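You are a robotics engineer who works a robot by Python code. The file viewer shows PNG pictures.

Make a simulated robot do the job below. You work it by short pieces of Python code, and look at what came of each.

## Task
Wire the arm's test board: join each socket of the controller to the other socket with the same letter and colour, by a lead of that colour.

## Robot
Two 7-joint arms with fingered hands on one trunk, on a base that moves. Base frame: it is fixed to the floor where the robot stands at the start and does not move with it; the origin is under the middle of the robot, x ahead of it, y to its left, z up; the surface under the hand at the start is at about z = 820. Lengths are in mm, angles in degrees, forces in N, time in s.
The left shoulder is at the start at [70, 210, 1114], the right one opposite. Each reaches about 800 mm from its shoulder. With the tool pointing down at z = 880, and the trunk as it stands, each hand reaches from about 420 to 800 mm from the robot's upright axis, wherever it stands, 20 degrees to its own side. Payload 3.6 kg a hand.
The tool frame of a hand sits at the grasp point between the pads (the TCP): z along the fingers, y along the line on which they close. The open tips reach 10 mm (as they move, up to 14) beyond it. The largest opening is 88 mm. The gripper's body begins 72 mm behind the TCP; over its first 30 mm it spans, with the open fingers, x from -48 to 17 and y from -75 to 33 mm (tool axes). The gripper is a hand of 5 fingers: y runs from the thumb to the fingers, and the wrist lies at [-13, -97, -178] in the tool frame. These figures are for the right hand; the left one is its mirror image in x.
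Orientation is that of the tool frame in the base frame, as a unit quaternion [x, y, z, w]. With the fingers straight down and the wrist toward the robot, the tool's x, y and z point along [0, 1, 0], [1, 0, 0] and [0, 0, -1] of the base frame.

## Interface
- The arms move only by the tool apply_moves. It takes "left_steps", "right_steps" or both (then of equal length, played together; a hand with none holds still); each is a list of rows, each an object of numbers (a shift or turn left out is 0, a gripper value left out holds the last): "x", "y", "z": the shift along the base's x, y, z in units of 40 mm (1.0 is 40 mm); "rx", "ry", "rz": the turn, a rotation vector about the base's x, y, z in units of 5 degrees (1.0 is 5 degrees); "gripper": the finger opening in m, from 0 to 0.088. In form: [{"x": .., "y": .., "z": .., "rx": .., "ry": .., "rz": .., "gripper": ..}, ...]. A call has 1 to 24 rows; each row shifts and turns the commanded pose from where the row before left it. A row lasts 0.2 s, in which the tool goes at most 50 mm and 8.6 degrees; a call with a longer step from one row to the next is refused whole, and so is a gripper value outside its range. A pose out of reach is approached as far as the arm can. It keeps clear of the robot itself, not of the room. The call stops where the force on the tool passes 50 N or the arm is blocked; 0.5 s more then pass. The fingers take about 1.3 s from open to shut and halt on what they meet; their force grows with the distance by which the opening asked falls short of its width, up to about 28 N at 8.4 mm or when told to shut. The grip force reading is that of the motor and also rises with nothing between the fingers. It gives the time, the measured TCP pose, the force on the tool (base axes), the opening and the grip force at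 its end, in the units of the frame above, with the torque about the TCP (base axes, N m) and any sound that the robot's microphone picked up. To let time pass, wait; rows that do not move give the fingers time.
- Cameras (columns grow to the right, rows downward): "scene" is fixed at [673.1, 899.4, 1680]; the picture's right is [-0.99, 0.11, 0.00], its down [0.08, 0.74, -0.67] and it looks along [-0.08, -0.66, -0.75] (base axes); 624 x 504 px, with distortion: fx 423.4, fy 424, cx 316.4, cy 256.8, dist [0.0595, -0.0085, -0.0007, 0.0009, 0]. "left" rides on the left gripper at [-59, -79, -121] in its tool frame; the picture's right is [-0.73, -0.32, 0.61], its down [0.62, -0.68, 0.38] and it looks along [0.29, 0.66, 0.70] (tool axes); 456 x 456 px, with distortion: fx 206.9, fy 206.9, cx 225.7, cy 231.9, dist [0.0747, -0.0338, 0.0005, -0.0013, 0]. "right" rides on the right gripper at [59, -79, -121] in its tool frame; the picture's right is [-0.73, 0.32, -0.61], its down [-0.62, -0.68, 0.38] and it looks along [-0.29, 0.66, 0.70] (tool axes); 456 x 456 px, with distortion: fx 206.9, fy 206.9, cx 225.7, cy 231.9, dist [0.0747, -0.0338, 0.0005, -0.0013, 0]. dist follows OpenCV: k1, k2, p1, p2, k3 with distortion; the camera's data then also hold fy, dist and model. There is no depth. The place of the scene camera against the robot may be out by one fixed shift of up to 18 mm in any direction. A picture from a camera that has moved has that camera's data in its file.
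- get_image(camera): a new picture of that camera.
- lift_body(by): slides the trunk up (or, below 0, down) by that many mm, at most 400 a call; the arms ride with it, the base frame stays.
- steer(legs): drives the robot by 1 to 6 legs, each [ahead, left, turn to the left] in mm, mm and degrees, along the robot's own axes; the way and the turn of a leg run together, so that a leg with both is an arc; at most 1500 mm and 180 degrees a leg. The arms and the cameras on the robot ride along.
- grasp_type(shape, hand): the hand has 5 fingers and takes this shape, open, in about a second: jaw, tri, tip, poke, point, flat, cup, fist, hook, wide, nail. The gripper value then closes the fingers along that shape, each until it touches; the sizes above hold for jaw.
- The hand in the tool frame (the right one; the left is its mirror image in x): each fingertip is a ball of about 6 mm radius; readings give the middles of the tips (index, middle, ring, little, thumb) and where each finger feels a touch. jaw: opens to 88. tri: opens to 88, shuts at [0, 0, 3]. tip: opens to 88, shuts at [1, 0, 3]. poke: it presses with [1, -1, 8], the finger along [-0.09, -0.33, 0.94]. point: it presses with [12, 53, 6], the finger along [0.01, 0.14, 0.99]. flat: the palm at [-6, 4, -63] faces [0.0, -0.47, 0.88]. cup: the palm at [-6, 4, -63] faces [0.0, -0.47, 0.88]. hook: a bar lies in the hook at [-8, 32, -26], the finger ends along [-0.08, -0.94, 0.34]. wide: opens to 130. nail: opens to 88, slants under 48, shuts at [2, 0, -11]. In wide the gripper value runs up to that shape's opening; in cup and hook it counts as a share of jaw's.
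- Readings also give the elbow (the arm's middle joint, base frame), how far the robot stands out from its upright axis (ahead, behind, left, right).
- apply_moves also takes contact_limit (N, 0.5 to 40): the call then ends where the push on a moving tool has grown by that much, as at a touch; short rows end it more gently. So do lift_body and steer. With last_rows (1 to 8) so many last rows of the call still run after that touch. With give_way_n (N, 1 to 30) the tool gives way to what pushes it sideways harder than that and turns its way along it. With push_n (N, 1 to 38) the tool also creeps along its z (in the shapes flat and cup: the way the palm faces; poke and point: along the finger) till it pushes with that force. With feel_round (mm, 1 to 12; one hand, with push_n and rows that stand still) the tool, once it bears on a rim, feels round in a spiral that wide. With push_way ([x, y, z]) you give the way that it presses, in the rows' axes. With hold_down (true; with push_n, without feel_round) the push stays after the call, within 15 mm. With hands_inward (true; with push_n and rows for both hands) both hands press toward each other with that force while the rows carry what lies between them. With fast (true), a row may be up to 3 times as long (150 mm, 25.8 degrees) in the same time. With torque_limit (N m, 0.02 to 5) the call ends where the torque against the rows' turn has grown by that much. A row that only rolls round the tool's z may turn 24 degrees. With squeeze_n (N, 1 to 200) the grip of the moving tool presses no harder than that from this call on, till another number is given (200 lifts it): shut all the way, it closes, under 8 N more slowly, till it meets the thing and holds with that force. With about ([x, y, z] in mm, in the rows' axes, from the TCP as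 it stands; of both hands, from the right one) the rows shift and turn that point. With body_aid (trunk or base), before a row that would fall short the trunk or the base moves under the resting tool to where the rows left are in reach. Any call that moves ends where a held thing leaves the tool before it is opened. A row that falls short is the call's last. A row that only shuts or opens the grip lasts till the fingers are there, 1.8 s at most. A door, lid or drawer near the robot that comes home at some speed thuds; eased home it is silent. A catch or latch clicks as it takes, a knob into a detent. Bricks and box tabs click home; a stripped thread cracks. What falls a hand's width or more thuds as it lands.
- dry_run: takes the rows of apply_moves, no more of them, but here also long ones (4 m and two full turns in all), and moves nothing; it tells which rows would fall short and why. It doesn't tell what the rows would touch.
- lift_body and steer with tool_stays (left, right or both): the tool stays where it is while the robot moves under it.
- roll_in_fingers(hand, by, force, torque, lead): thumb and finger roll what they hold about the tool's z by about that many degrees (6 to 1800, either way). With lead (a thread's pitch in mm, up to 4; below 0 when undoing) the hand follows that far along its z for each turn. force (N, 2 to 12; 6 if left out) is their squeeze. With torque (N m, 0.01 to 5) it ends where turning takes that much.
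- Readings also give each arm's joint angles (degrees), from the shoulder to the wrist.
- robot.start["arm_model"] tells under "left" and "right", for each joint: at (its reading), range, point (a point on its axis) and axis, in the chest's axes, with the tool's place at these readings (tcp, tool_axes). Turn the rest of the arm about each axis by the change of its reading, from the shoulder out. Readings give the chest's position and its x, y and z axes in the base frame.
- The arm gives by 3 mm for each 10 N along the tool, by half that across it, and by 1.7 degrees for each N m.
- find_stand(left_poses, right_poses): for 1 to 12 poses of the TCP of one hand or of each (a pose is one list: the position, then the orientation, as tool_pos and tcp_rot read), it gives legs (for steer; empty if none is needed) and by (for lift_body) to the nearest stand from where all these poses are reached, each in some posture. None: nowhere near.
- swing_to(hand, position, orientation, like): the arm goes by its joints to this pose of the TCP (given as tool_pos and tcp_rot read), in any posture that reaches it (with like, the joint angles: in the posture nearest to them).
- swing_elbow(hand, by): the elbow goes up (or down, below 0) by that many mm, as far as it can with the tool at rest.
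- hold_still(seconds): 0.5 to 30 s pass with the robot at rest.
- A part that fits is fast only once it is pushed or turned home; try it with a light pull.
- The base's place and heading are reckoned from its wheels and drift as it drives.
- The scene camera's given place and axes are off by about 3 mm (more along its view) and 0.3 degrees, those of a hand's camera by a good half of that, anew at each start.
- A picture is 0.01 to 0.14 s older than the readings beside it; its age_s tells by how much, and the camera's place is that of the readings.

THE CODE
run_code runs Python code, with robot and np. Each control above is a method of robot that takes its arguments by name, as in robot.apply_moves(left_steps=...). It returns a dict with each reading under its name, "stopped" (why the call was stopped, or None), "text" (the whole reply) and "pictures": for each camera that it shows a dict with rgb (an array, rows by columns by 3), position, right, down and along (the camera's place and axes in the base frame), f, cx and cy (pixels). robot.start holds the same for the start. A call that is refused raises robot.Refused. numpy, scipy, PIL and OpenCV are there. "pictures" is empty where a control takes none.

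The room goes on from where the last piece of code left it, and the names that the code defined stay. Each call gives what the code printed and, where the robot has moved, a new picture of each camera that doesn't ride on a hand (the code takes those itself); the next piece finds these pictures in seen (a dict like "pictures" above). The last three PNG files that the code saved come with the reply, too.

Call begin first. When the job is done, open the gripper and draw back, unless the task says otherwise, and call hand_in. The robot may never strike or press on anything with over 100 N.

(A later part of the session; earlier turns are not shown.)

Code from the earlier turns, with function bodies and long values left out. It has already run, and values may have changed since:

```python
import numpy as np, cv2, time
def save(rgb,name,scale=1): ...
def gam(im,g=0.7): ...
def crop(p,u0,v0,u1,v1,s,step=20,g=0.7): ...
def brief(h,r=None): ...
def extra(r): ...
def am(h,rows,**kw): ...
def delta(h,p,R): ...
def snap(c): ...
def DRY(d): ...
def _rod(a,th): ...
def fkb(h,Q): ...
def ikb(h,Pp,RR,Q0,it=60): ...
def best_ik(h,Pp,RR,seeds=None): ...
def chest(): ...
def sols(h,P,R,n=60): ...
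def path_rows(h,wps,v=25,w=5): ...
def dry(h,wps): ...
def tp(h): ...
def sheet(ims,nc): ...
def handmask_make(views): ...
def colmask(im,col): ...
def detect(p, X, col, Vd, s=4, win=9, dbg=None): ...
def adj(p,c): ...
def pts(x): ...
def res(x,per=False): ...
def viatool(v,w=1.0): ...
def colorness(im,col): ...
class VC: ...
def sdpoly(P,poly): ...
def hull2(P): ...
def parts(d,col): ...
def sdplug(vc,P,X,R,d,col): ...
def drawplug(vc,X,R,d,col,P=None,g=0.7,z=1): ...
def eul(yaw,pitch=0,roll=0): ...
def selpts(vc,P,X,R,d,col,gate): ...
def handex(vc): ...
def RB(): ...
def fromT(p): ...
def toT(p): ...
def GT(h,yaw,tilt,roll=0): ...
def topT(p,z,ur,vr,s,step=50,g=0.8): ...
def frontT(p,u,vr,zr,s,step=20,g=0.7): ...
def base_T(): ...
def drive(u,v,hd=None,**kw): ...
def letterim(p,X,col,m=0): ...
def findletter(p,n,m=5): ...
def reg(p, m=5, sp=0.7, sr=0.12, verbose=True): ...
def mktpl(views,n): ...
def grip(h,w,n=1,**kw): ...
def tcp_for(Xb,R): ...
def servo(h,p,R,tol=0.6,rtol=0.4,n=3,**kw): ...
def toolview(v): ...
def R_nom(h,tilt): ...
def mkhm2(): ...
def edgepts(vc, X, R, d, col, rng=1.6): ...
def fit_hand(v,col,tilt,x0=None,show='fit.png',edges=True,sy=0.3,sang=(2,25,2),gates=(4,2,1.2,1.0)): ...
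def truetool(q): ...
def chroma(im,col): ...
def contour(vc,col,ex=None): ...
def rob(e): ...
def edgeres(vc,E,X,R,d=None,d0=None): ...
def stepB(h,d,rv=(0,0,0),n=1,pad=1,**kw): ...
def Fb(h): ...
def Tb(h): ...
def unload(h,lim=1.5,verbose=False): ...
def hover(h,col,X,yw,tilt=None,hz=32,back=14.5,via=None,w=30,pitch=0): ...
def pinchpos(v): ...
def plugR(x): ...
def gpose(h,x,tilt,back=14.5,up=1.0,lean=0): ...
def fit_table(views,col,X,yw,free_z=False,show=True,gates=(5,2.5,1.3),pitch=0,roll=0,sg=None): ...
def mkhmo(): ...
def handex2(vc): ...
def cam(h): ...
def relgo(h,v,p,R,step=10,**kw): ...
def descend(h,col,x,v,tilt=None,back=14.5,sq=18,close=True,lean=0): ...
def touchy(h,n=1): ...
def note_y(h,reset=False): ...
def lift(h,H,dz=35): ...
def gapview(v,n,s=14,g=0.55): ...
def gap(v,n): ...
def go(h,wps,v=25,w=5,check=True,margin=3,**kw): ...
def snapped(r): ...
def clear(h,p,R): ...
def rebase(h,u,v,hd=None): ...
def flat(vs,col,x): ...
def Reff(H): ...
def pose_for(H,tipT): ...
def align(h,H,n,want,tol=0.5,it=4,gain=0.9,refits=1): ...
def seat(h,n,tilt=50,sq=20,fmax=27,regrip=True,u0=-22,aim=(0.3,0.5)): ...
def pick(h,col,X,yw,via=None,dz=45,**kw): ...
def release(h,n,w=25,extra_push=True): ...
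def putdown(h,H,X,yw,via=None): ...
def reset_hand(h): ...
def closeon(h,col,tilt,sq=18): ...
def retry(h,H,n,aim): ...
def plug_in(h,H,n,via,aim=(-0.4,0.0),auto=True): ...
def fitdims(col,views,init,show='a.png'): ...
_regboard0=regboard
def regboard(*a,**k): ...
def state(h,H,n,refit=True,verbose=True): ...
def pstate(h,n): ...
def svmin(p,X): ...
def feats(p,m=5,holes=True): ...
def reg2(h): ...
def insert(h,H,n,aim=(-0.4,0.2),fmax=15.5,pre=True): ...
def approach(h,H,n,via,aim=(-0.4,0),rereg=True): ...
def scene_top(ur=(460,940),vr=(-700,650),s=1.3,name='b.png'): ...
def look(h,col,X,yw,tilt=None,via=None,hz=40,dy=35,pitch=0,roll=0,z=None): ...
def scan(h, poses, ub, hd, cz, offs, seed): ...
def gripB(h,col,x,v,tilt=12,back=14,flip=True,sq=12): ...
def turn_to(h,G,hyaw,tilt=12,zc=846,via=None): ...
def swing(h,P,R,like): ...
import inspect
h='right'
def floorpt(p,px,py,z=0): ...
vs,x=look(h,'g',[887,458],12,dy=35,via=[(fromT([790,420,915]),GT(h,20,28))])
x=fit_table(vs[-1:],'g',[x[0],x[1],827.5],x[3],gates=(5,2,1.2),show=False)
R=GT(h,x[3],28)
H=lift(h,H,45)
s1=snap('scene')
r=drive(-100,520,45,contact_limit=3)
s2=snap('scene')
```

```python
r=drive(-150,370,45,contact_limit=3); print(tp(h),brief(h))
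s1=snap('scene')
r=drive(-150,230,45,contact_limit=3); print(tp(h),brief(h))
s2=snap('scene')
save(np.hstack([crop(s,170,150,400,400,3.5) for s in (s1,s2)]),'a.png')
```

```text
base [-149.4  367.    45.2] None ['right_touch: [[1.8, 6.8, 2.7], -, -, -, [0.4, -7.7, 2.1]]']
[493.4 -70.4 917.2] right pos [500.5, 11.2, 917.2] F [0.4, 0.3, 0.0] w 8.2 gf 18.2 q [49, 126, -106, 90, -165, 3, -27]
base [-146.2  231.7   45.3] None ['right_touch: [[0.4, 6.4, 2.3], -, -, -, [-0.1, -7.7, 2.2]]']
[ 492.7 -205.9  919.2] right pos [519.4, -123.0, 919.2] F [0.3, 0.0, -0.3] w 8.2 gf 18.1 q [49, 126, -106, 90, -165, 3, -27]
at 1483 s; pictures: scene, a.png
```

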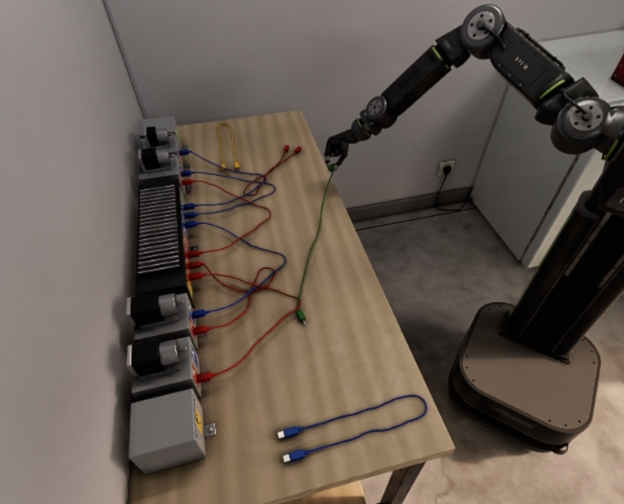

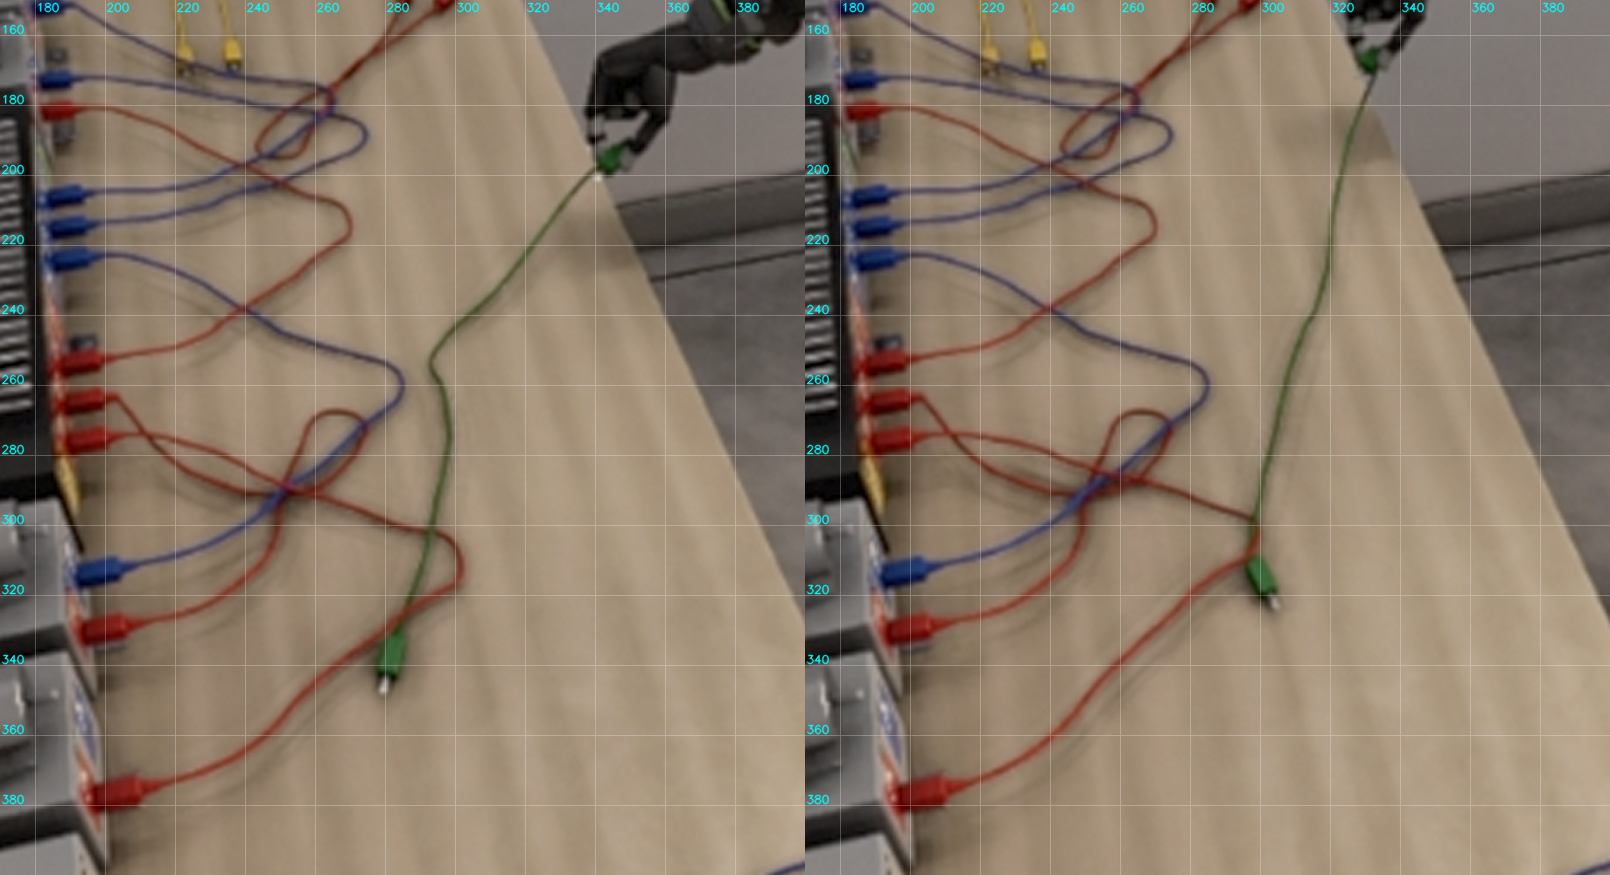

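```python
ims=[]
for i in range(4):
    r=stepB(h,[0,-14,28],n=5,pad=2,contact_limit=2); print(tp(h),Fb(h),r['stopped'],r['right_finger_force'],extra(r))
    s=snap('scene'); ims.append(crop(s,230,240,340,350,4))
    if r['stopped']: break
save(np.hstack(ims),'a.png')
```

```text
[ 492.6 -218.7  948.1] [ 0.2 -0.   0.1] None 18.3 ['right_touch: [[0.4, 6.5, 3.2], -, -, -, [0.9, -8.0, 1.7]]']
[ 492.4 -234.1  973.7] [-0.   0.3 -0. ] None 18.1 ['right_touch: [[1.2, 7.0, 3.5], -, -, -, [1.2, -7.8, 2.1]]']
[ 492.7 -249.  1002.1] [-0.1  0.2 -0.1] None 17.9 ['right_touch: [[0.4, 6.9, 2.6], -, -, -, [0.1, -7.7, 2.4]]']
[ 492.2 -263.3 1032.3] [-0.  -0.1  0.3] None 18.0 ['right_touch: [[1.5, 6.9, 2.7], -, -, -, [0.1, -8.1, 1.7]]']
at 1493 s; pictures: scene, a.png
```

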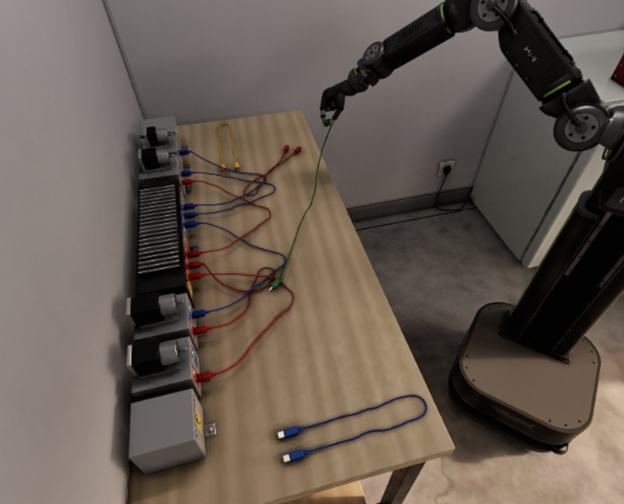

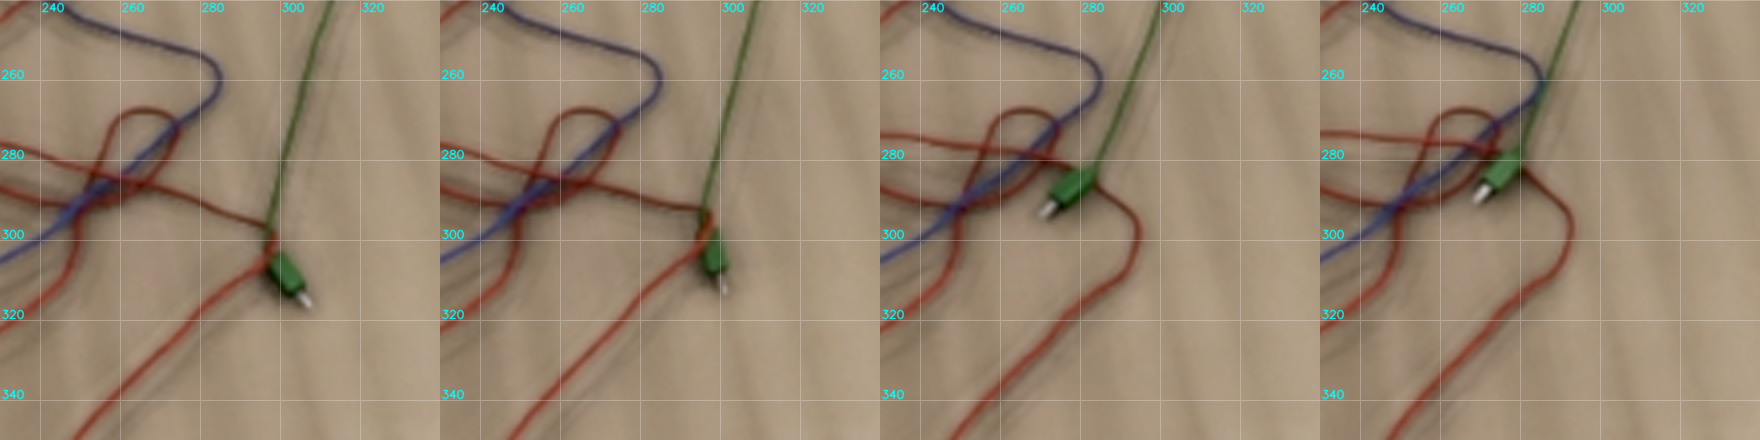

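```python
r=go(h,[(fromT([420,-300,1060]),GT(h,45,28)),(fromT([370,-340,1060]),GT(h,45,28))],v=12,w=4,contact_limit=2); print(tp(h),Fb(h),r['stopped'])
p=scene_top((400,940),(-600,400),1.6)
```

```text
['right_touch: [[1.4, 6.8, 2.9], -, -, -, [1.0, -7.8, 2.3]]']
[ 368.9 -338.4 1058. ] [ 1.2 -0.4 -0.1] None
at 1503 s; pictures: scene, b.png
```

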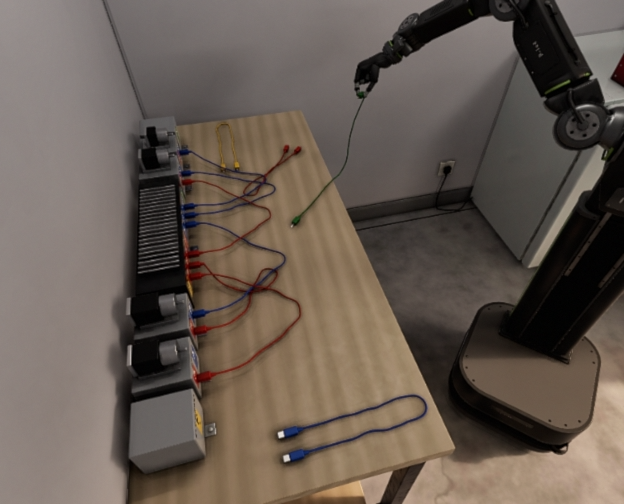

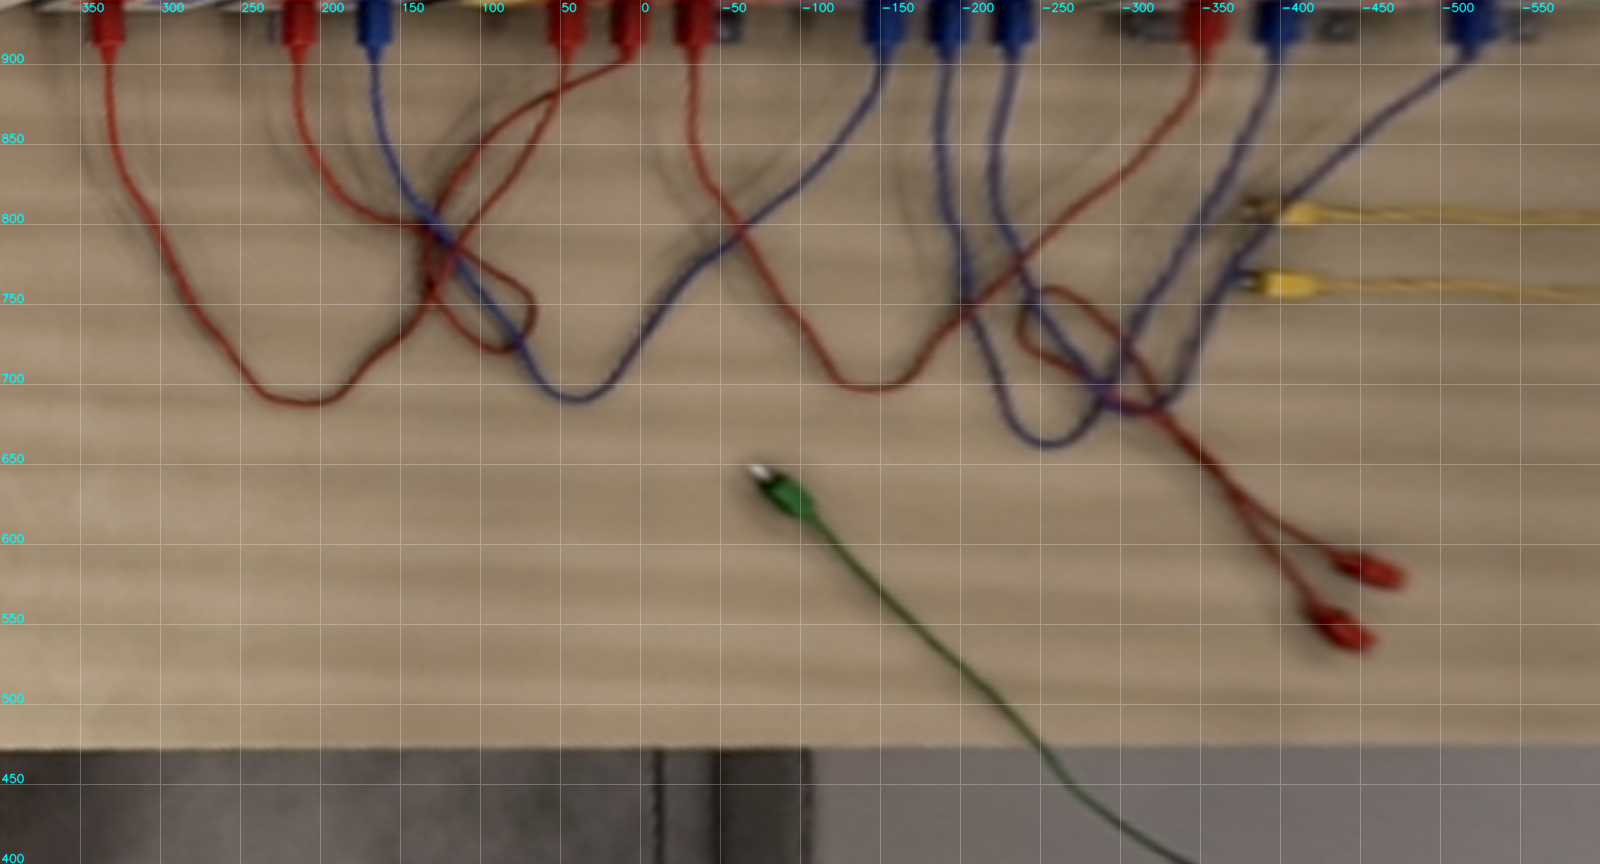

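```python
r=go(h,[(fromT([480,-280,1090]),GT(h,45,28)),(fromT([550,-200,1090]),GT(h,55,28))],v=14,w=4,contact_limit=2); print(tp(h),Fb(h),r['stopped'])
r=drive(-140,450,45,contact_limit=3); print(tp(h))
r=stepB(h,[0,0,-120],n=8,contact_limit=3)
r=drive(-140,620,45,contact_limit=3); print(tp(h),brief(h))
p=scene_top((400,940),(-600,400),1.6)
```

```text
['right_touch: [[1.2, 5.1, 3.4], -, -, -, [0.4, -8.9, 2.5]]']
[ 549.4 -201.5 1090.5] [-0.5  0.5  0.4] None
base [-140.5  450.8   45.1] None ['right_touch: [[1.3, 5.8, 3.2], -, -, -, [1.0, -9.2, 2.0]]']
[ 555.2   20.9 1090.3]
base [-144.7  623.9   45.3] None ['right_touch: [[1.4, 6.1, 2.9], -, -, -, [0.7, -9.2, 1.8]]']
[557.3 191.6 969.8] right pos [525.8, 279.7, 969.8] F [0.0, -0.5, -0.4] w 8.7 gf 18.0 q [15, 121, -91, 75, -125, -21, -53]
at 1530 s; pictures: scene, b.png
```

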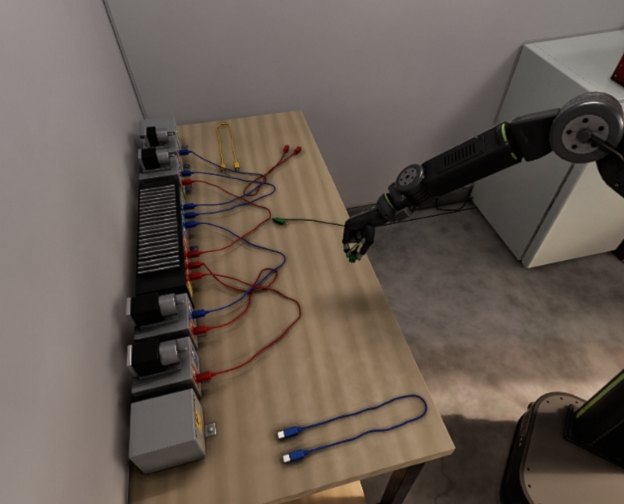

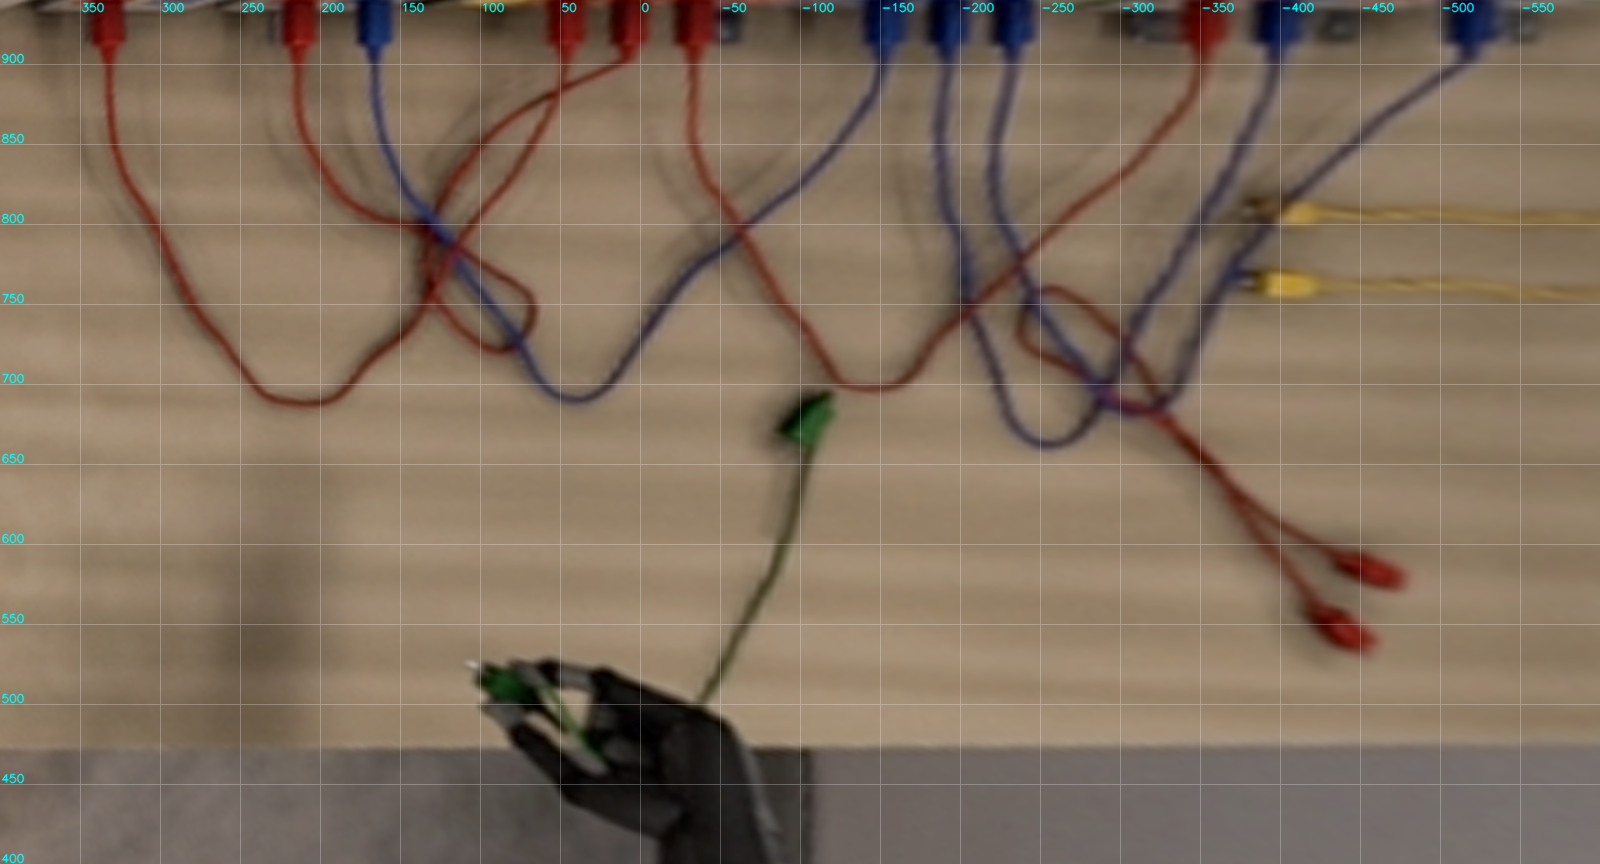

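```python
r=drive(-60,680,45,contact_limit=3); print(tp(h))
r=go(h,[(fromT([620,260,880]),GT(h,65,28))],v=14,w=4,contact_limit=3); print(tp(h),brief(h),r['stopped'])
p=scene_top((400,940),(-300,400),2)
v=cam(h); regboard([v]); H=lift(h,H,0)
```

```text
base [-61.4 679.1  45.1] None ['right_touch: [[1.3, 6.0, 2.8], -, -, -, [0.2, -9.4, 2.0]]']
[640.  245.1 970.7]
['right_touch: [[0.7, 6.2, 2.8], -, -, -, [0.4, -9.1, 2.6]]']
[623.7 259.  881.8] right pos [581.8, 356.0, 881.8] F [-0.3, 1.0, -0.1] w 8.7 gf 18.2 q [28, 110, -104, 69, -120, -27, -71] None
no features
[623.6 259.2 881.6] [-0.1  0.1 -0.4] gf 18.1 ['right_touch: [[0.5, 6.5, 2.8], -, -, -, [1.4, -9.6, 1.4]]']
in hand [-14.1  -2.    1.5  -0.5  -3.2   0.1] tip(tool) [24.84 -1.72 16.15] n 77 0 res 0.21
at 1542 s; pictures: scene, b.png, fit.png
```

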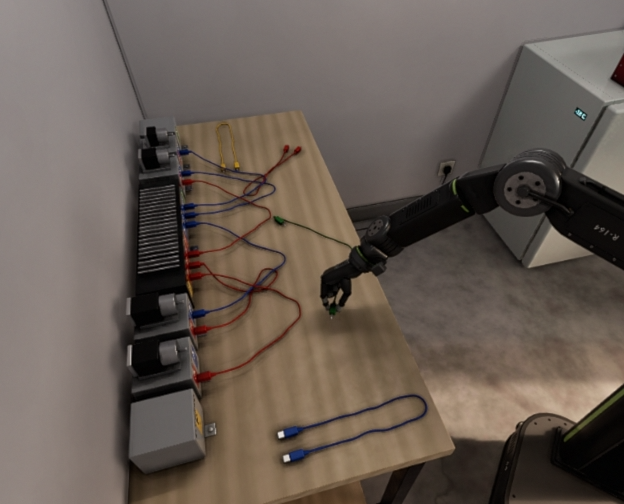

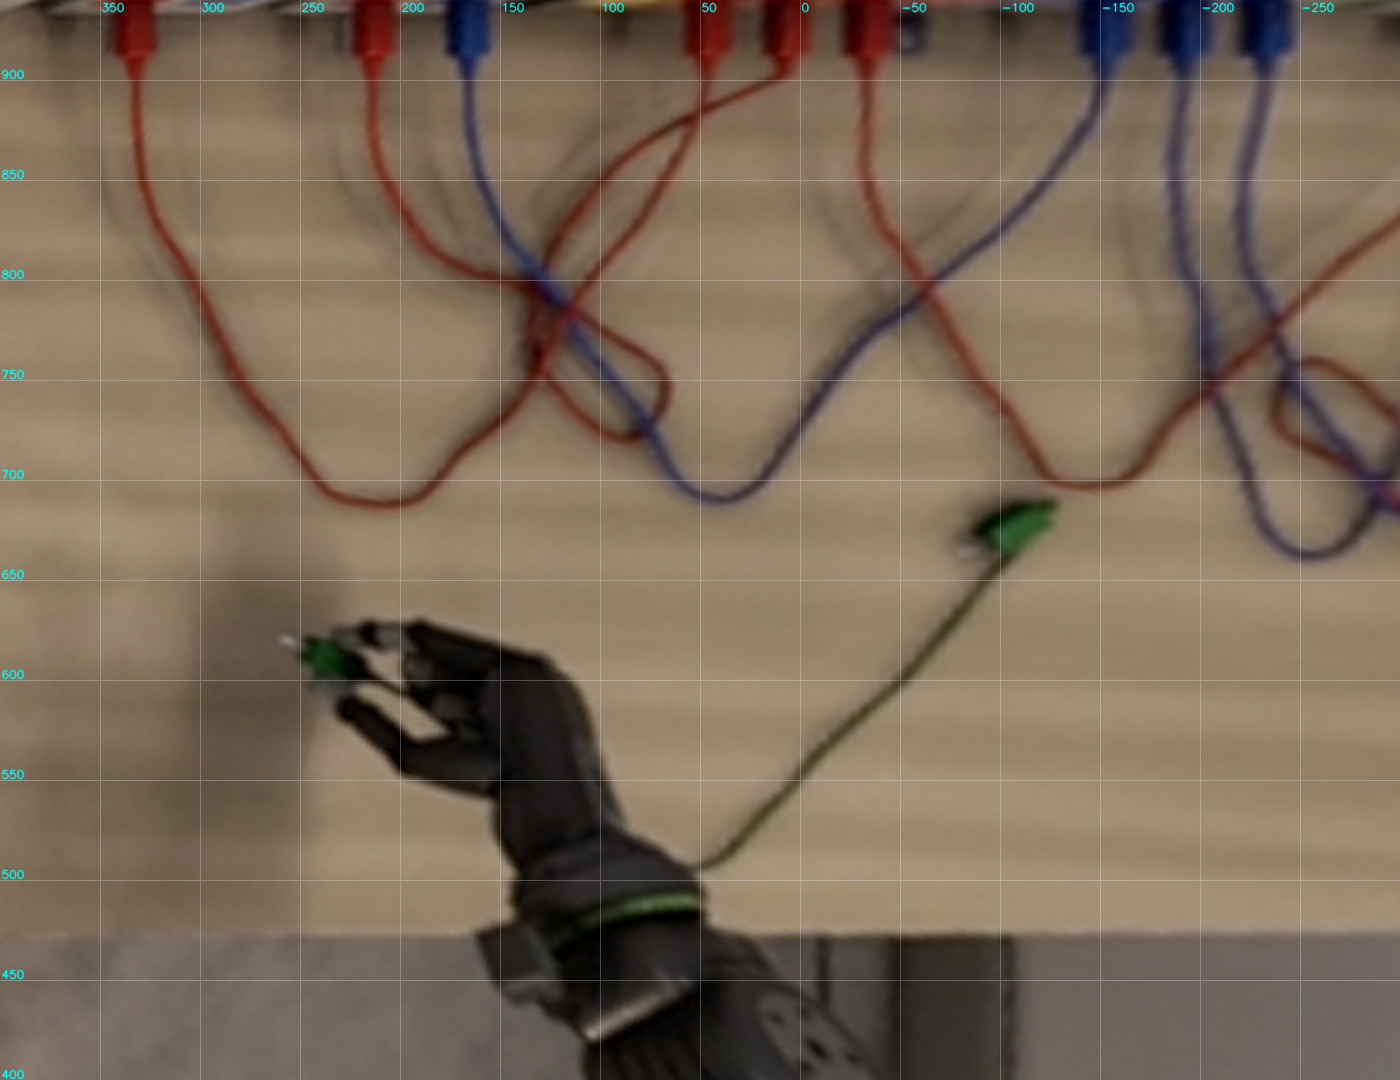

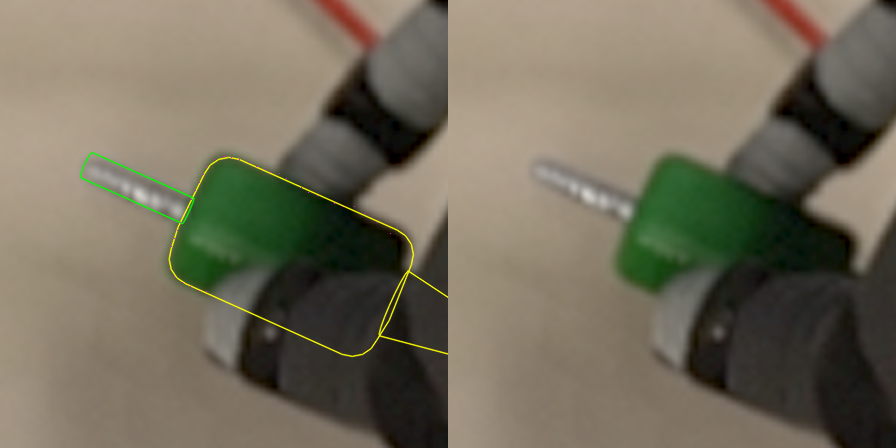

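```python
putdown(h,H,[620,268],62)
print(brief(h))
go(h,[(fromT([610,250,990]),GT(h,45,28))])
p=scene_top((400,940),(-300,400),2)
# plan a stand for the yellow plugs
q=np.array(am(h,[{}])['right_joint angles'],float); print(q)
offs=np.arange(-700,101,50)
for hd in (0,20,45,70):
    for ub in (100,190):
        mg,Q,el=scan(h,[(700,0,990,45,28),(760,-30,900,70,28),(765,-45,870,88,28),(765,-15,832,88,28),(810,-15,832,88,28)],ub,hd,1177,offs,q)
        print(hd,ub,mg.round().astype(int))
print(offs)
```

```text
['right_touch: [[0.9, 5.1, 3.0], -, -, -, [-0.4, -9.7, 2.1]]']
put [612.3 253.9 832.9] [-0.4 -0.1  0.6] False
right pos [569.6, 349.8, 865.5] F [0.9, 0.0, -0.4] w 31.3 gf 0.1 q [34, 111, -108, 73, -116, -20, -78]
[  18.   129.8  -90.7   88.7 -111.5   -9.4  -62.1]
0 100 [-1 -1 -1 -1 -1 -1 -1 -1 -1 -1 -1 10 14 15 15 14 -1]
0 190 [-1 -1 -1 -1 -1 -1 -1 -1  2  7  7  9 11 13 14 14 12]
20 100 [-1 -1 -1 -1 -1 -1 -1 -1 -1  1  5  0  2  6  8  9 11]
20 190 [-1 -1 -1 -1 -1 -1 -1  5 -1  3  1 -1 -1  2  6  6  7]
45 100 [-1 -1 -1 -1 -1 -1 -1  6  8 12 10  7  6  6 -1 -1 -1]
45 190 [-1 -1 -1 -1 -1  0 -1 -1 -1 -1 -1 -1 -1 -1 -1 -1 -1]
70 100 [-1 -1 -1 -1 -1 -1 -1 -1 -1 -1 -1 -1 -1  2  1  3  6]
70 190 [-1 -1 -1 -1 -1 -1 -1 -1 -1 -1 -1 -1 -1 -1 -1 -1 -1]
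[-700 -650 -600 -550 -500 -450 -400 -350 -300 -250 -200 -150 -100  -50    0   50  100]
at 1556 s; pictures: scene, b.png
```

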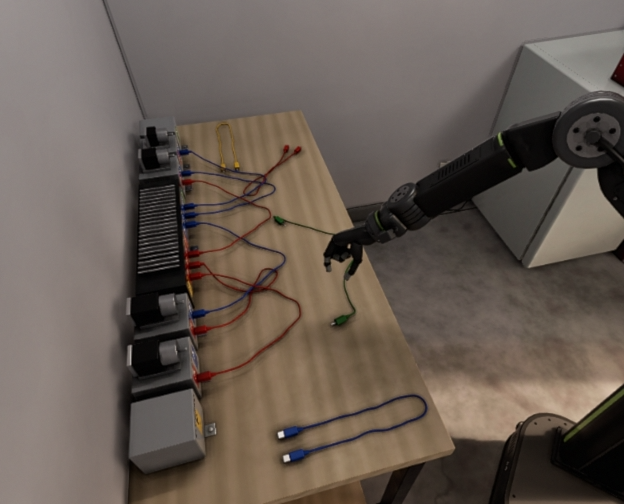

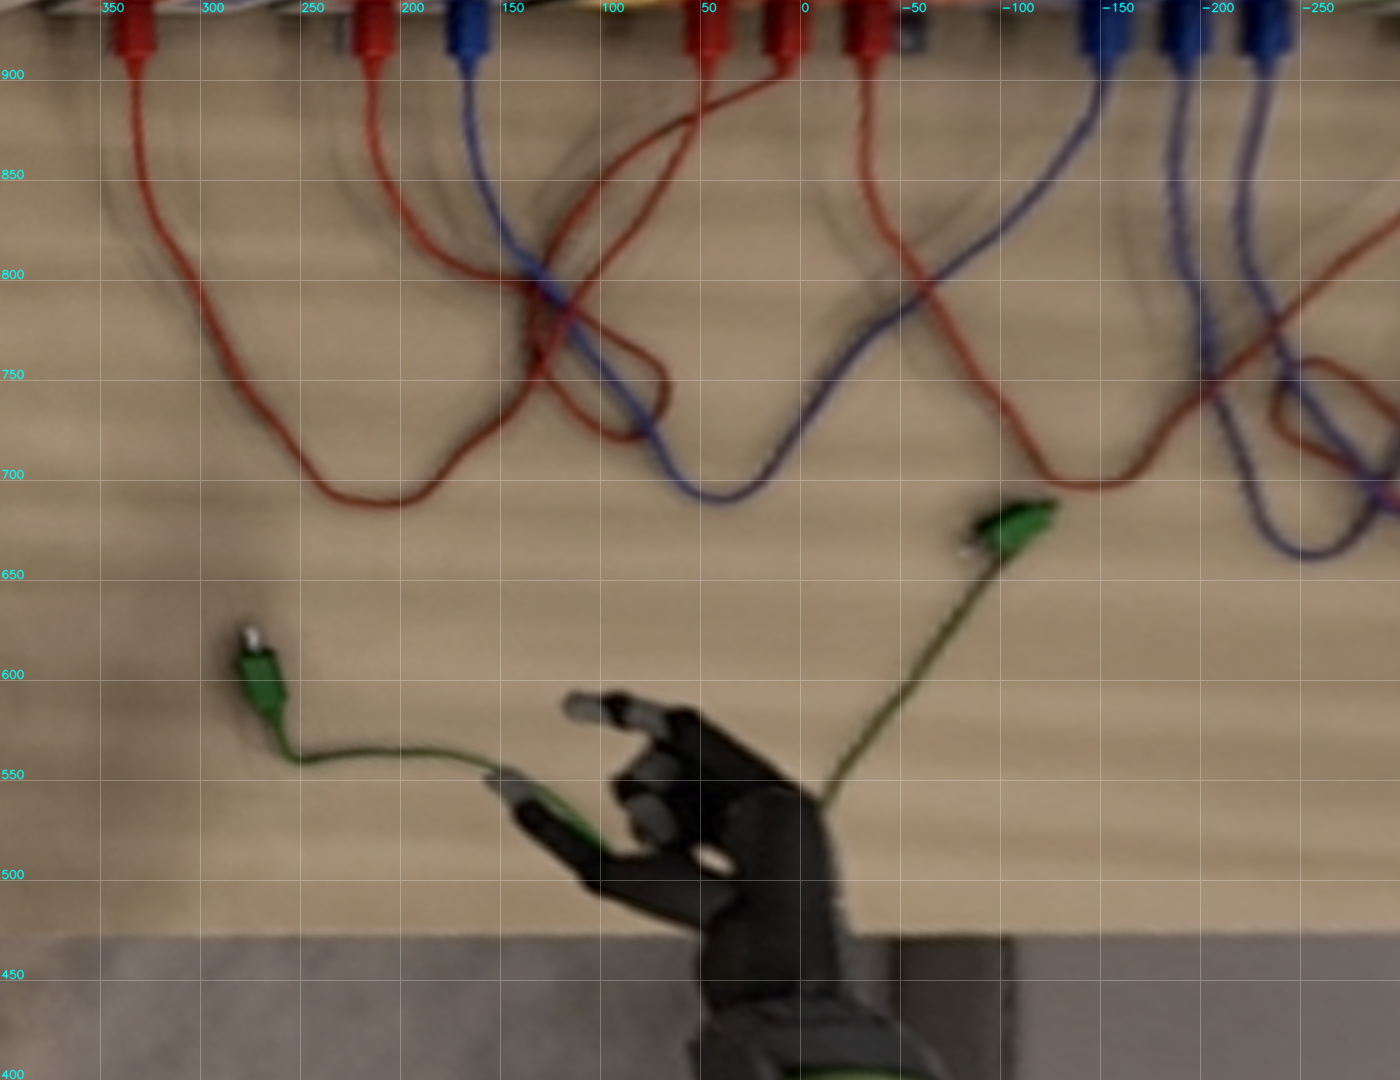

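```python
r=drive(60,250,45); print(tp(h))
go(h,[(fromT([720,-60,1000]),GT(h,45,28))])
r=drive(100,-125,45); print(tp(h),brief(h))
am(h,[{}]); v=cam(h); regboard([v])
go(h,[(fromT([760,-440,910]),GT(h,55,28))]); am(h,[{}]); v2=cam(h); regboard([v2]); print(brief(h))
save(sheet([gam(k['rgb'],0.7) for k in (v,v2)],2),'cam.png',1.7)
save(topT(v2,827,(720,860),(-480,-320),5,20),'a.png')
```

```text
base [ 53.5 254.   45.2] None []
[ 721.7 -176.5  992.7]
base [  96.3 -132.6   44.9] None []
[ 765.1 -439.5 1001.1] right pos [822.7, -314.7, 1001.1] F [0.6, 1.1, 0.9] w 31.3 gf 0.1 q [42, 132, -80, 109, -124, 26, -61]
no features
no features
right pos [815.6, -316.6, 909.2] F [0.39, 0.11, -0.33] w 31.3 gf 0.0 q [57, 123, -100, 103, -145, 17, -57]
at 1568 s; pictures: scene, cam.png, a.png
```

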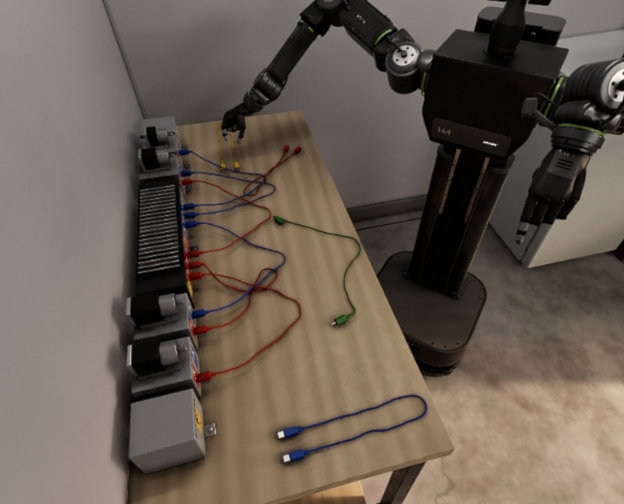

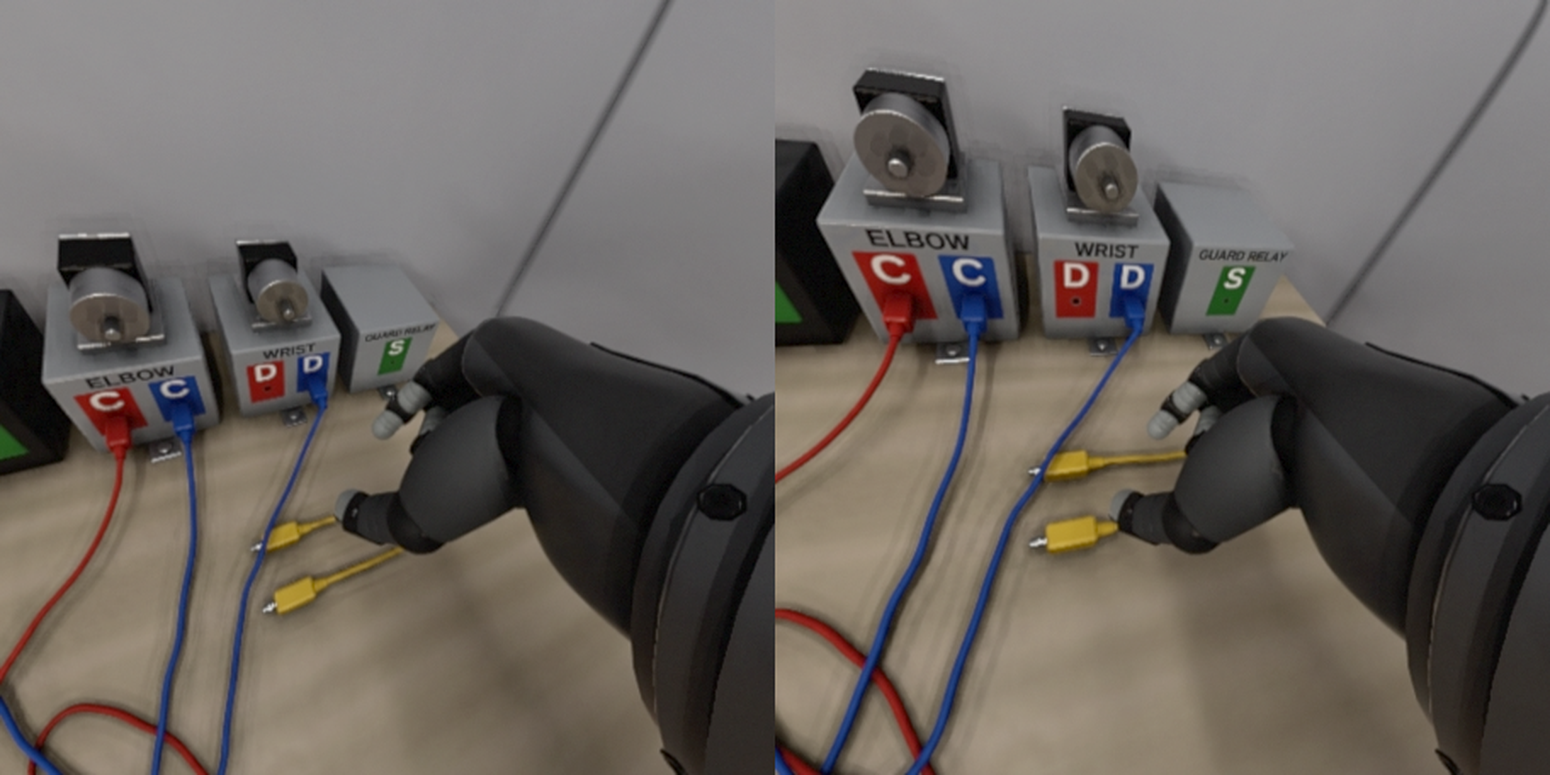

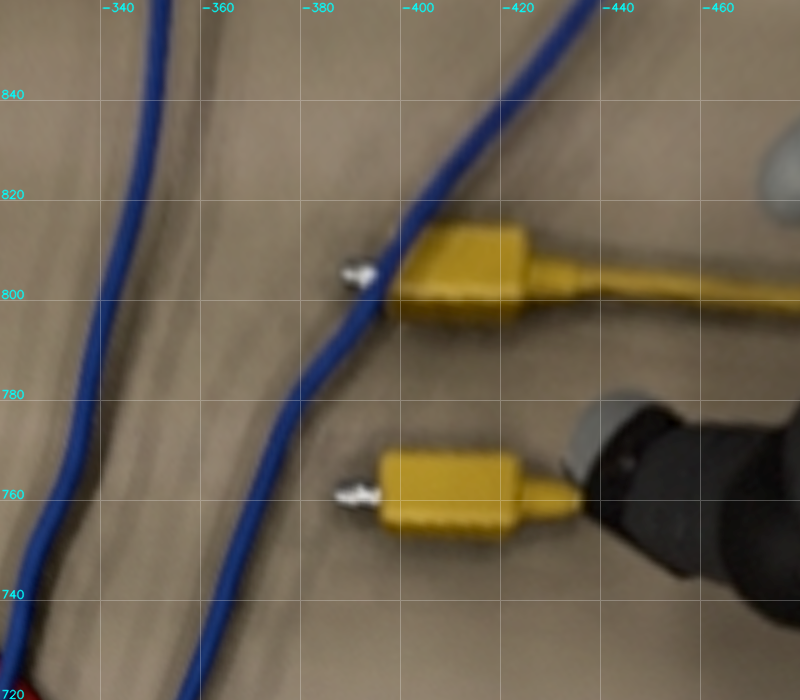

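```python
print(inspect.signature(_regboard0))
save(np.vstack([frontT(p,935,(-600,-260),(835,905),4) for p in (v,v2)]),'a.png')
regboard([v,v2],m=24)
regboard([v,v2])
save(np.vstack([frontT(p,935,(-600,-260),(835,905),4) for p in (v,v2)]),'b.png')
```

```text
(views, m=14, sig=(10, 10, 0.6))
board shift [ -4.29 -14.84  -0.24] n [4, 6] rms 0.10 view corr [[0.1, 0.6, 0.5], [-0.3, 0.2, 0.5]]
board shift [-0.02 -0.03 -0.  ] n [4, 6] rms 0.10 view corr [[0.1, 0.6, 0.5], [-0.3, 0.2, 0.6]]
at 1568 s; pictures: a.png, b.png
```

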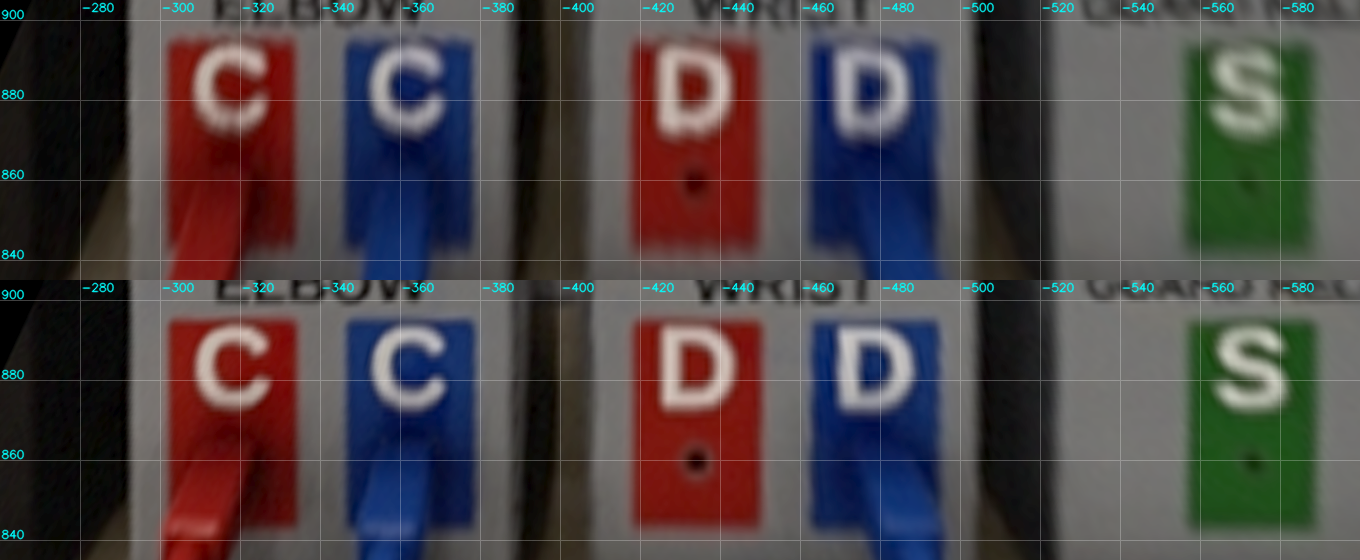

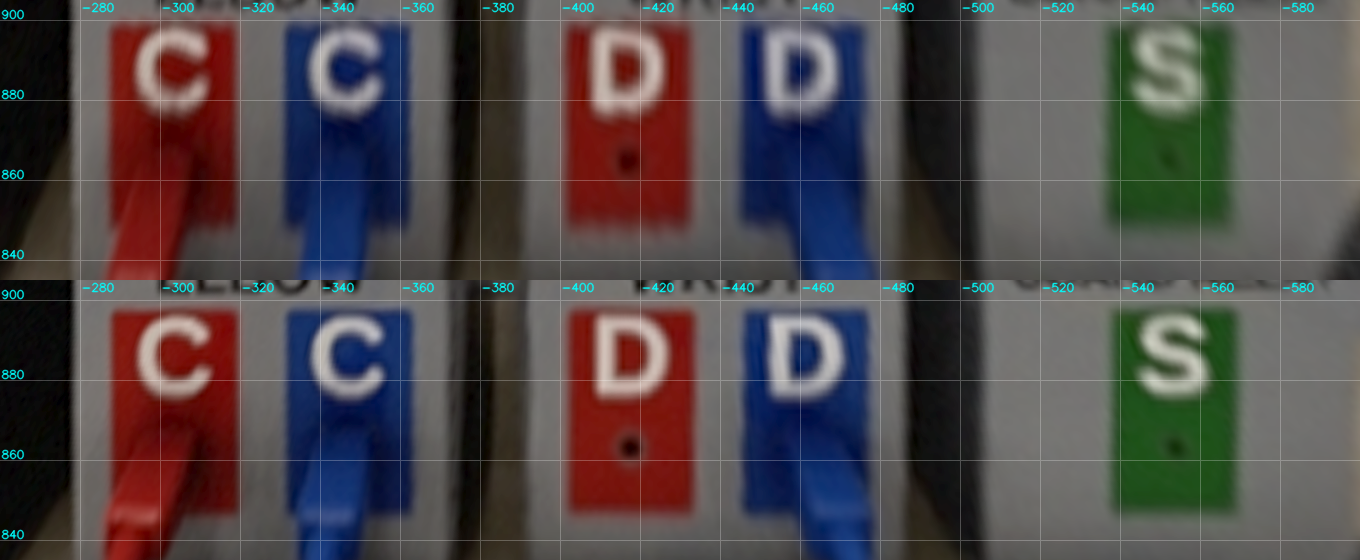

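```python
vs,x=look(h,'y',[765,-380],88,dy=35)
print(x,brief(h))
for tl in (28,50,70):
    print(tl,dry(h,[(fromT([760,-420,900]),GT(h,80,28)),(fromT([740,-530,1050]),GT(h,50,tl)),(fromT([740,-520,1270]),GT(h,40,tl))]))
```

```text
plug [ 766.7 -380.2  827.3   87.9    0.     0. ] n [189] res 0.19
plug [ 764.7 -381.3  831.3   87.5    1.4   -6.9] n [145, 187] res 0.21
[ 764.7  -381.33  831.33   87.55    1.35   -6.92] right pos [818.8, -317.9, 869.1] F [0.14, -0.29, 0.02] w 31.3 gf 0.0 q [41, 112, -102, 80, -143, -25, -73]
28 right hand would fall short: row 19 (row 19: joint 2, 6 at its end (1 is at the shoulder); short by 8.0 mm and 0.0 degrees; another posture of the arm reaches the last pose; with body_aid the robot looks for a place from which the rows are in reach)
50 right hand would fall short: row 19 (row 19: joint 2, 6 at its end (1 is at the shoulder); short by 17.0 mm and 1.0 degrees; another posture of the arm reaches the last pose; with body_aid the robot looks for a place from which the rows are in reach)
70 right hand would fall short: row 22 (row 22: joint 2, 6 at its end (1 is at the shoulder); short by 13.0 mm and 1.0 degrees; another posture of the arm reaches the last pose; with body_aid the robot looks for a place from which the rows are in reach)
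at 1577 s; pictures: scene, cam.png, tab.png
```

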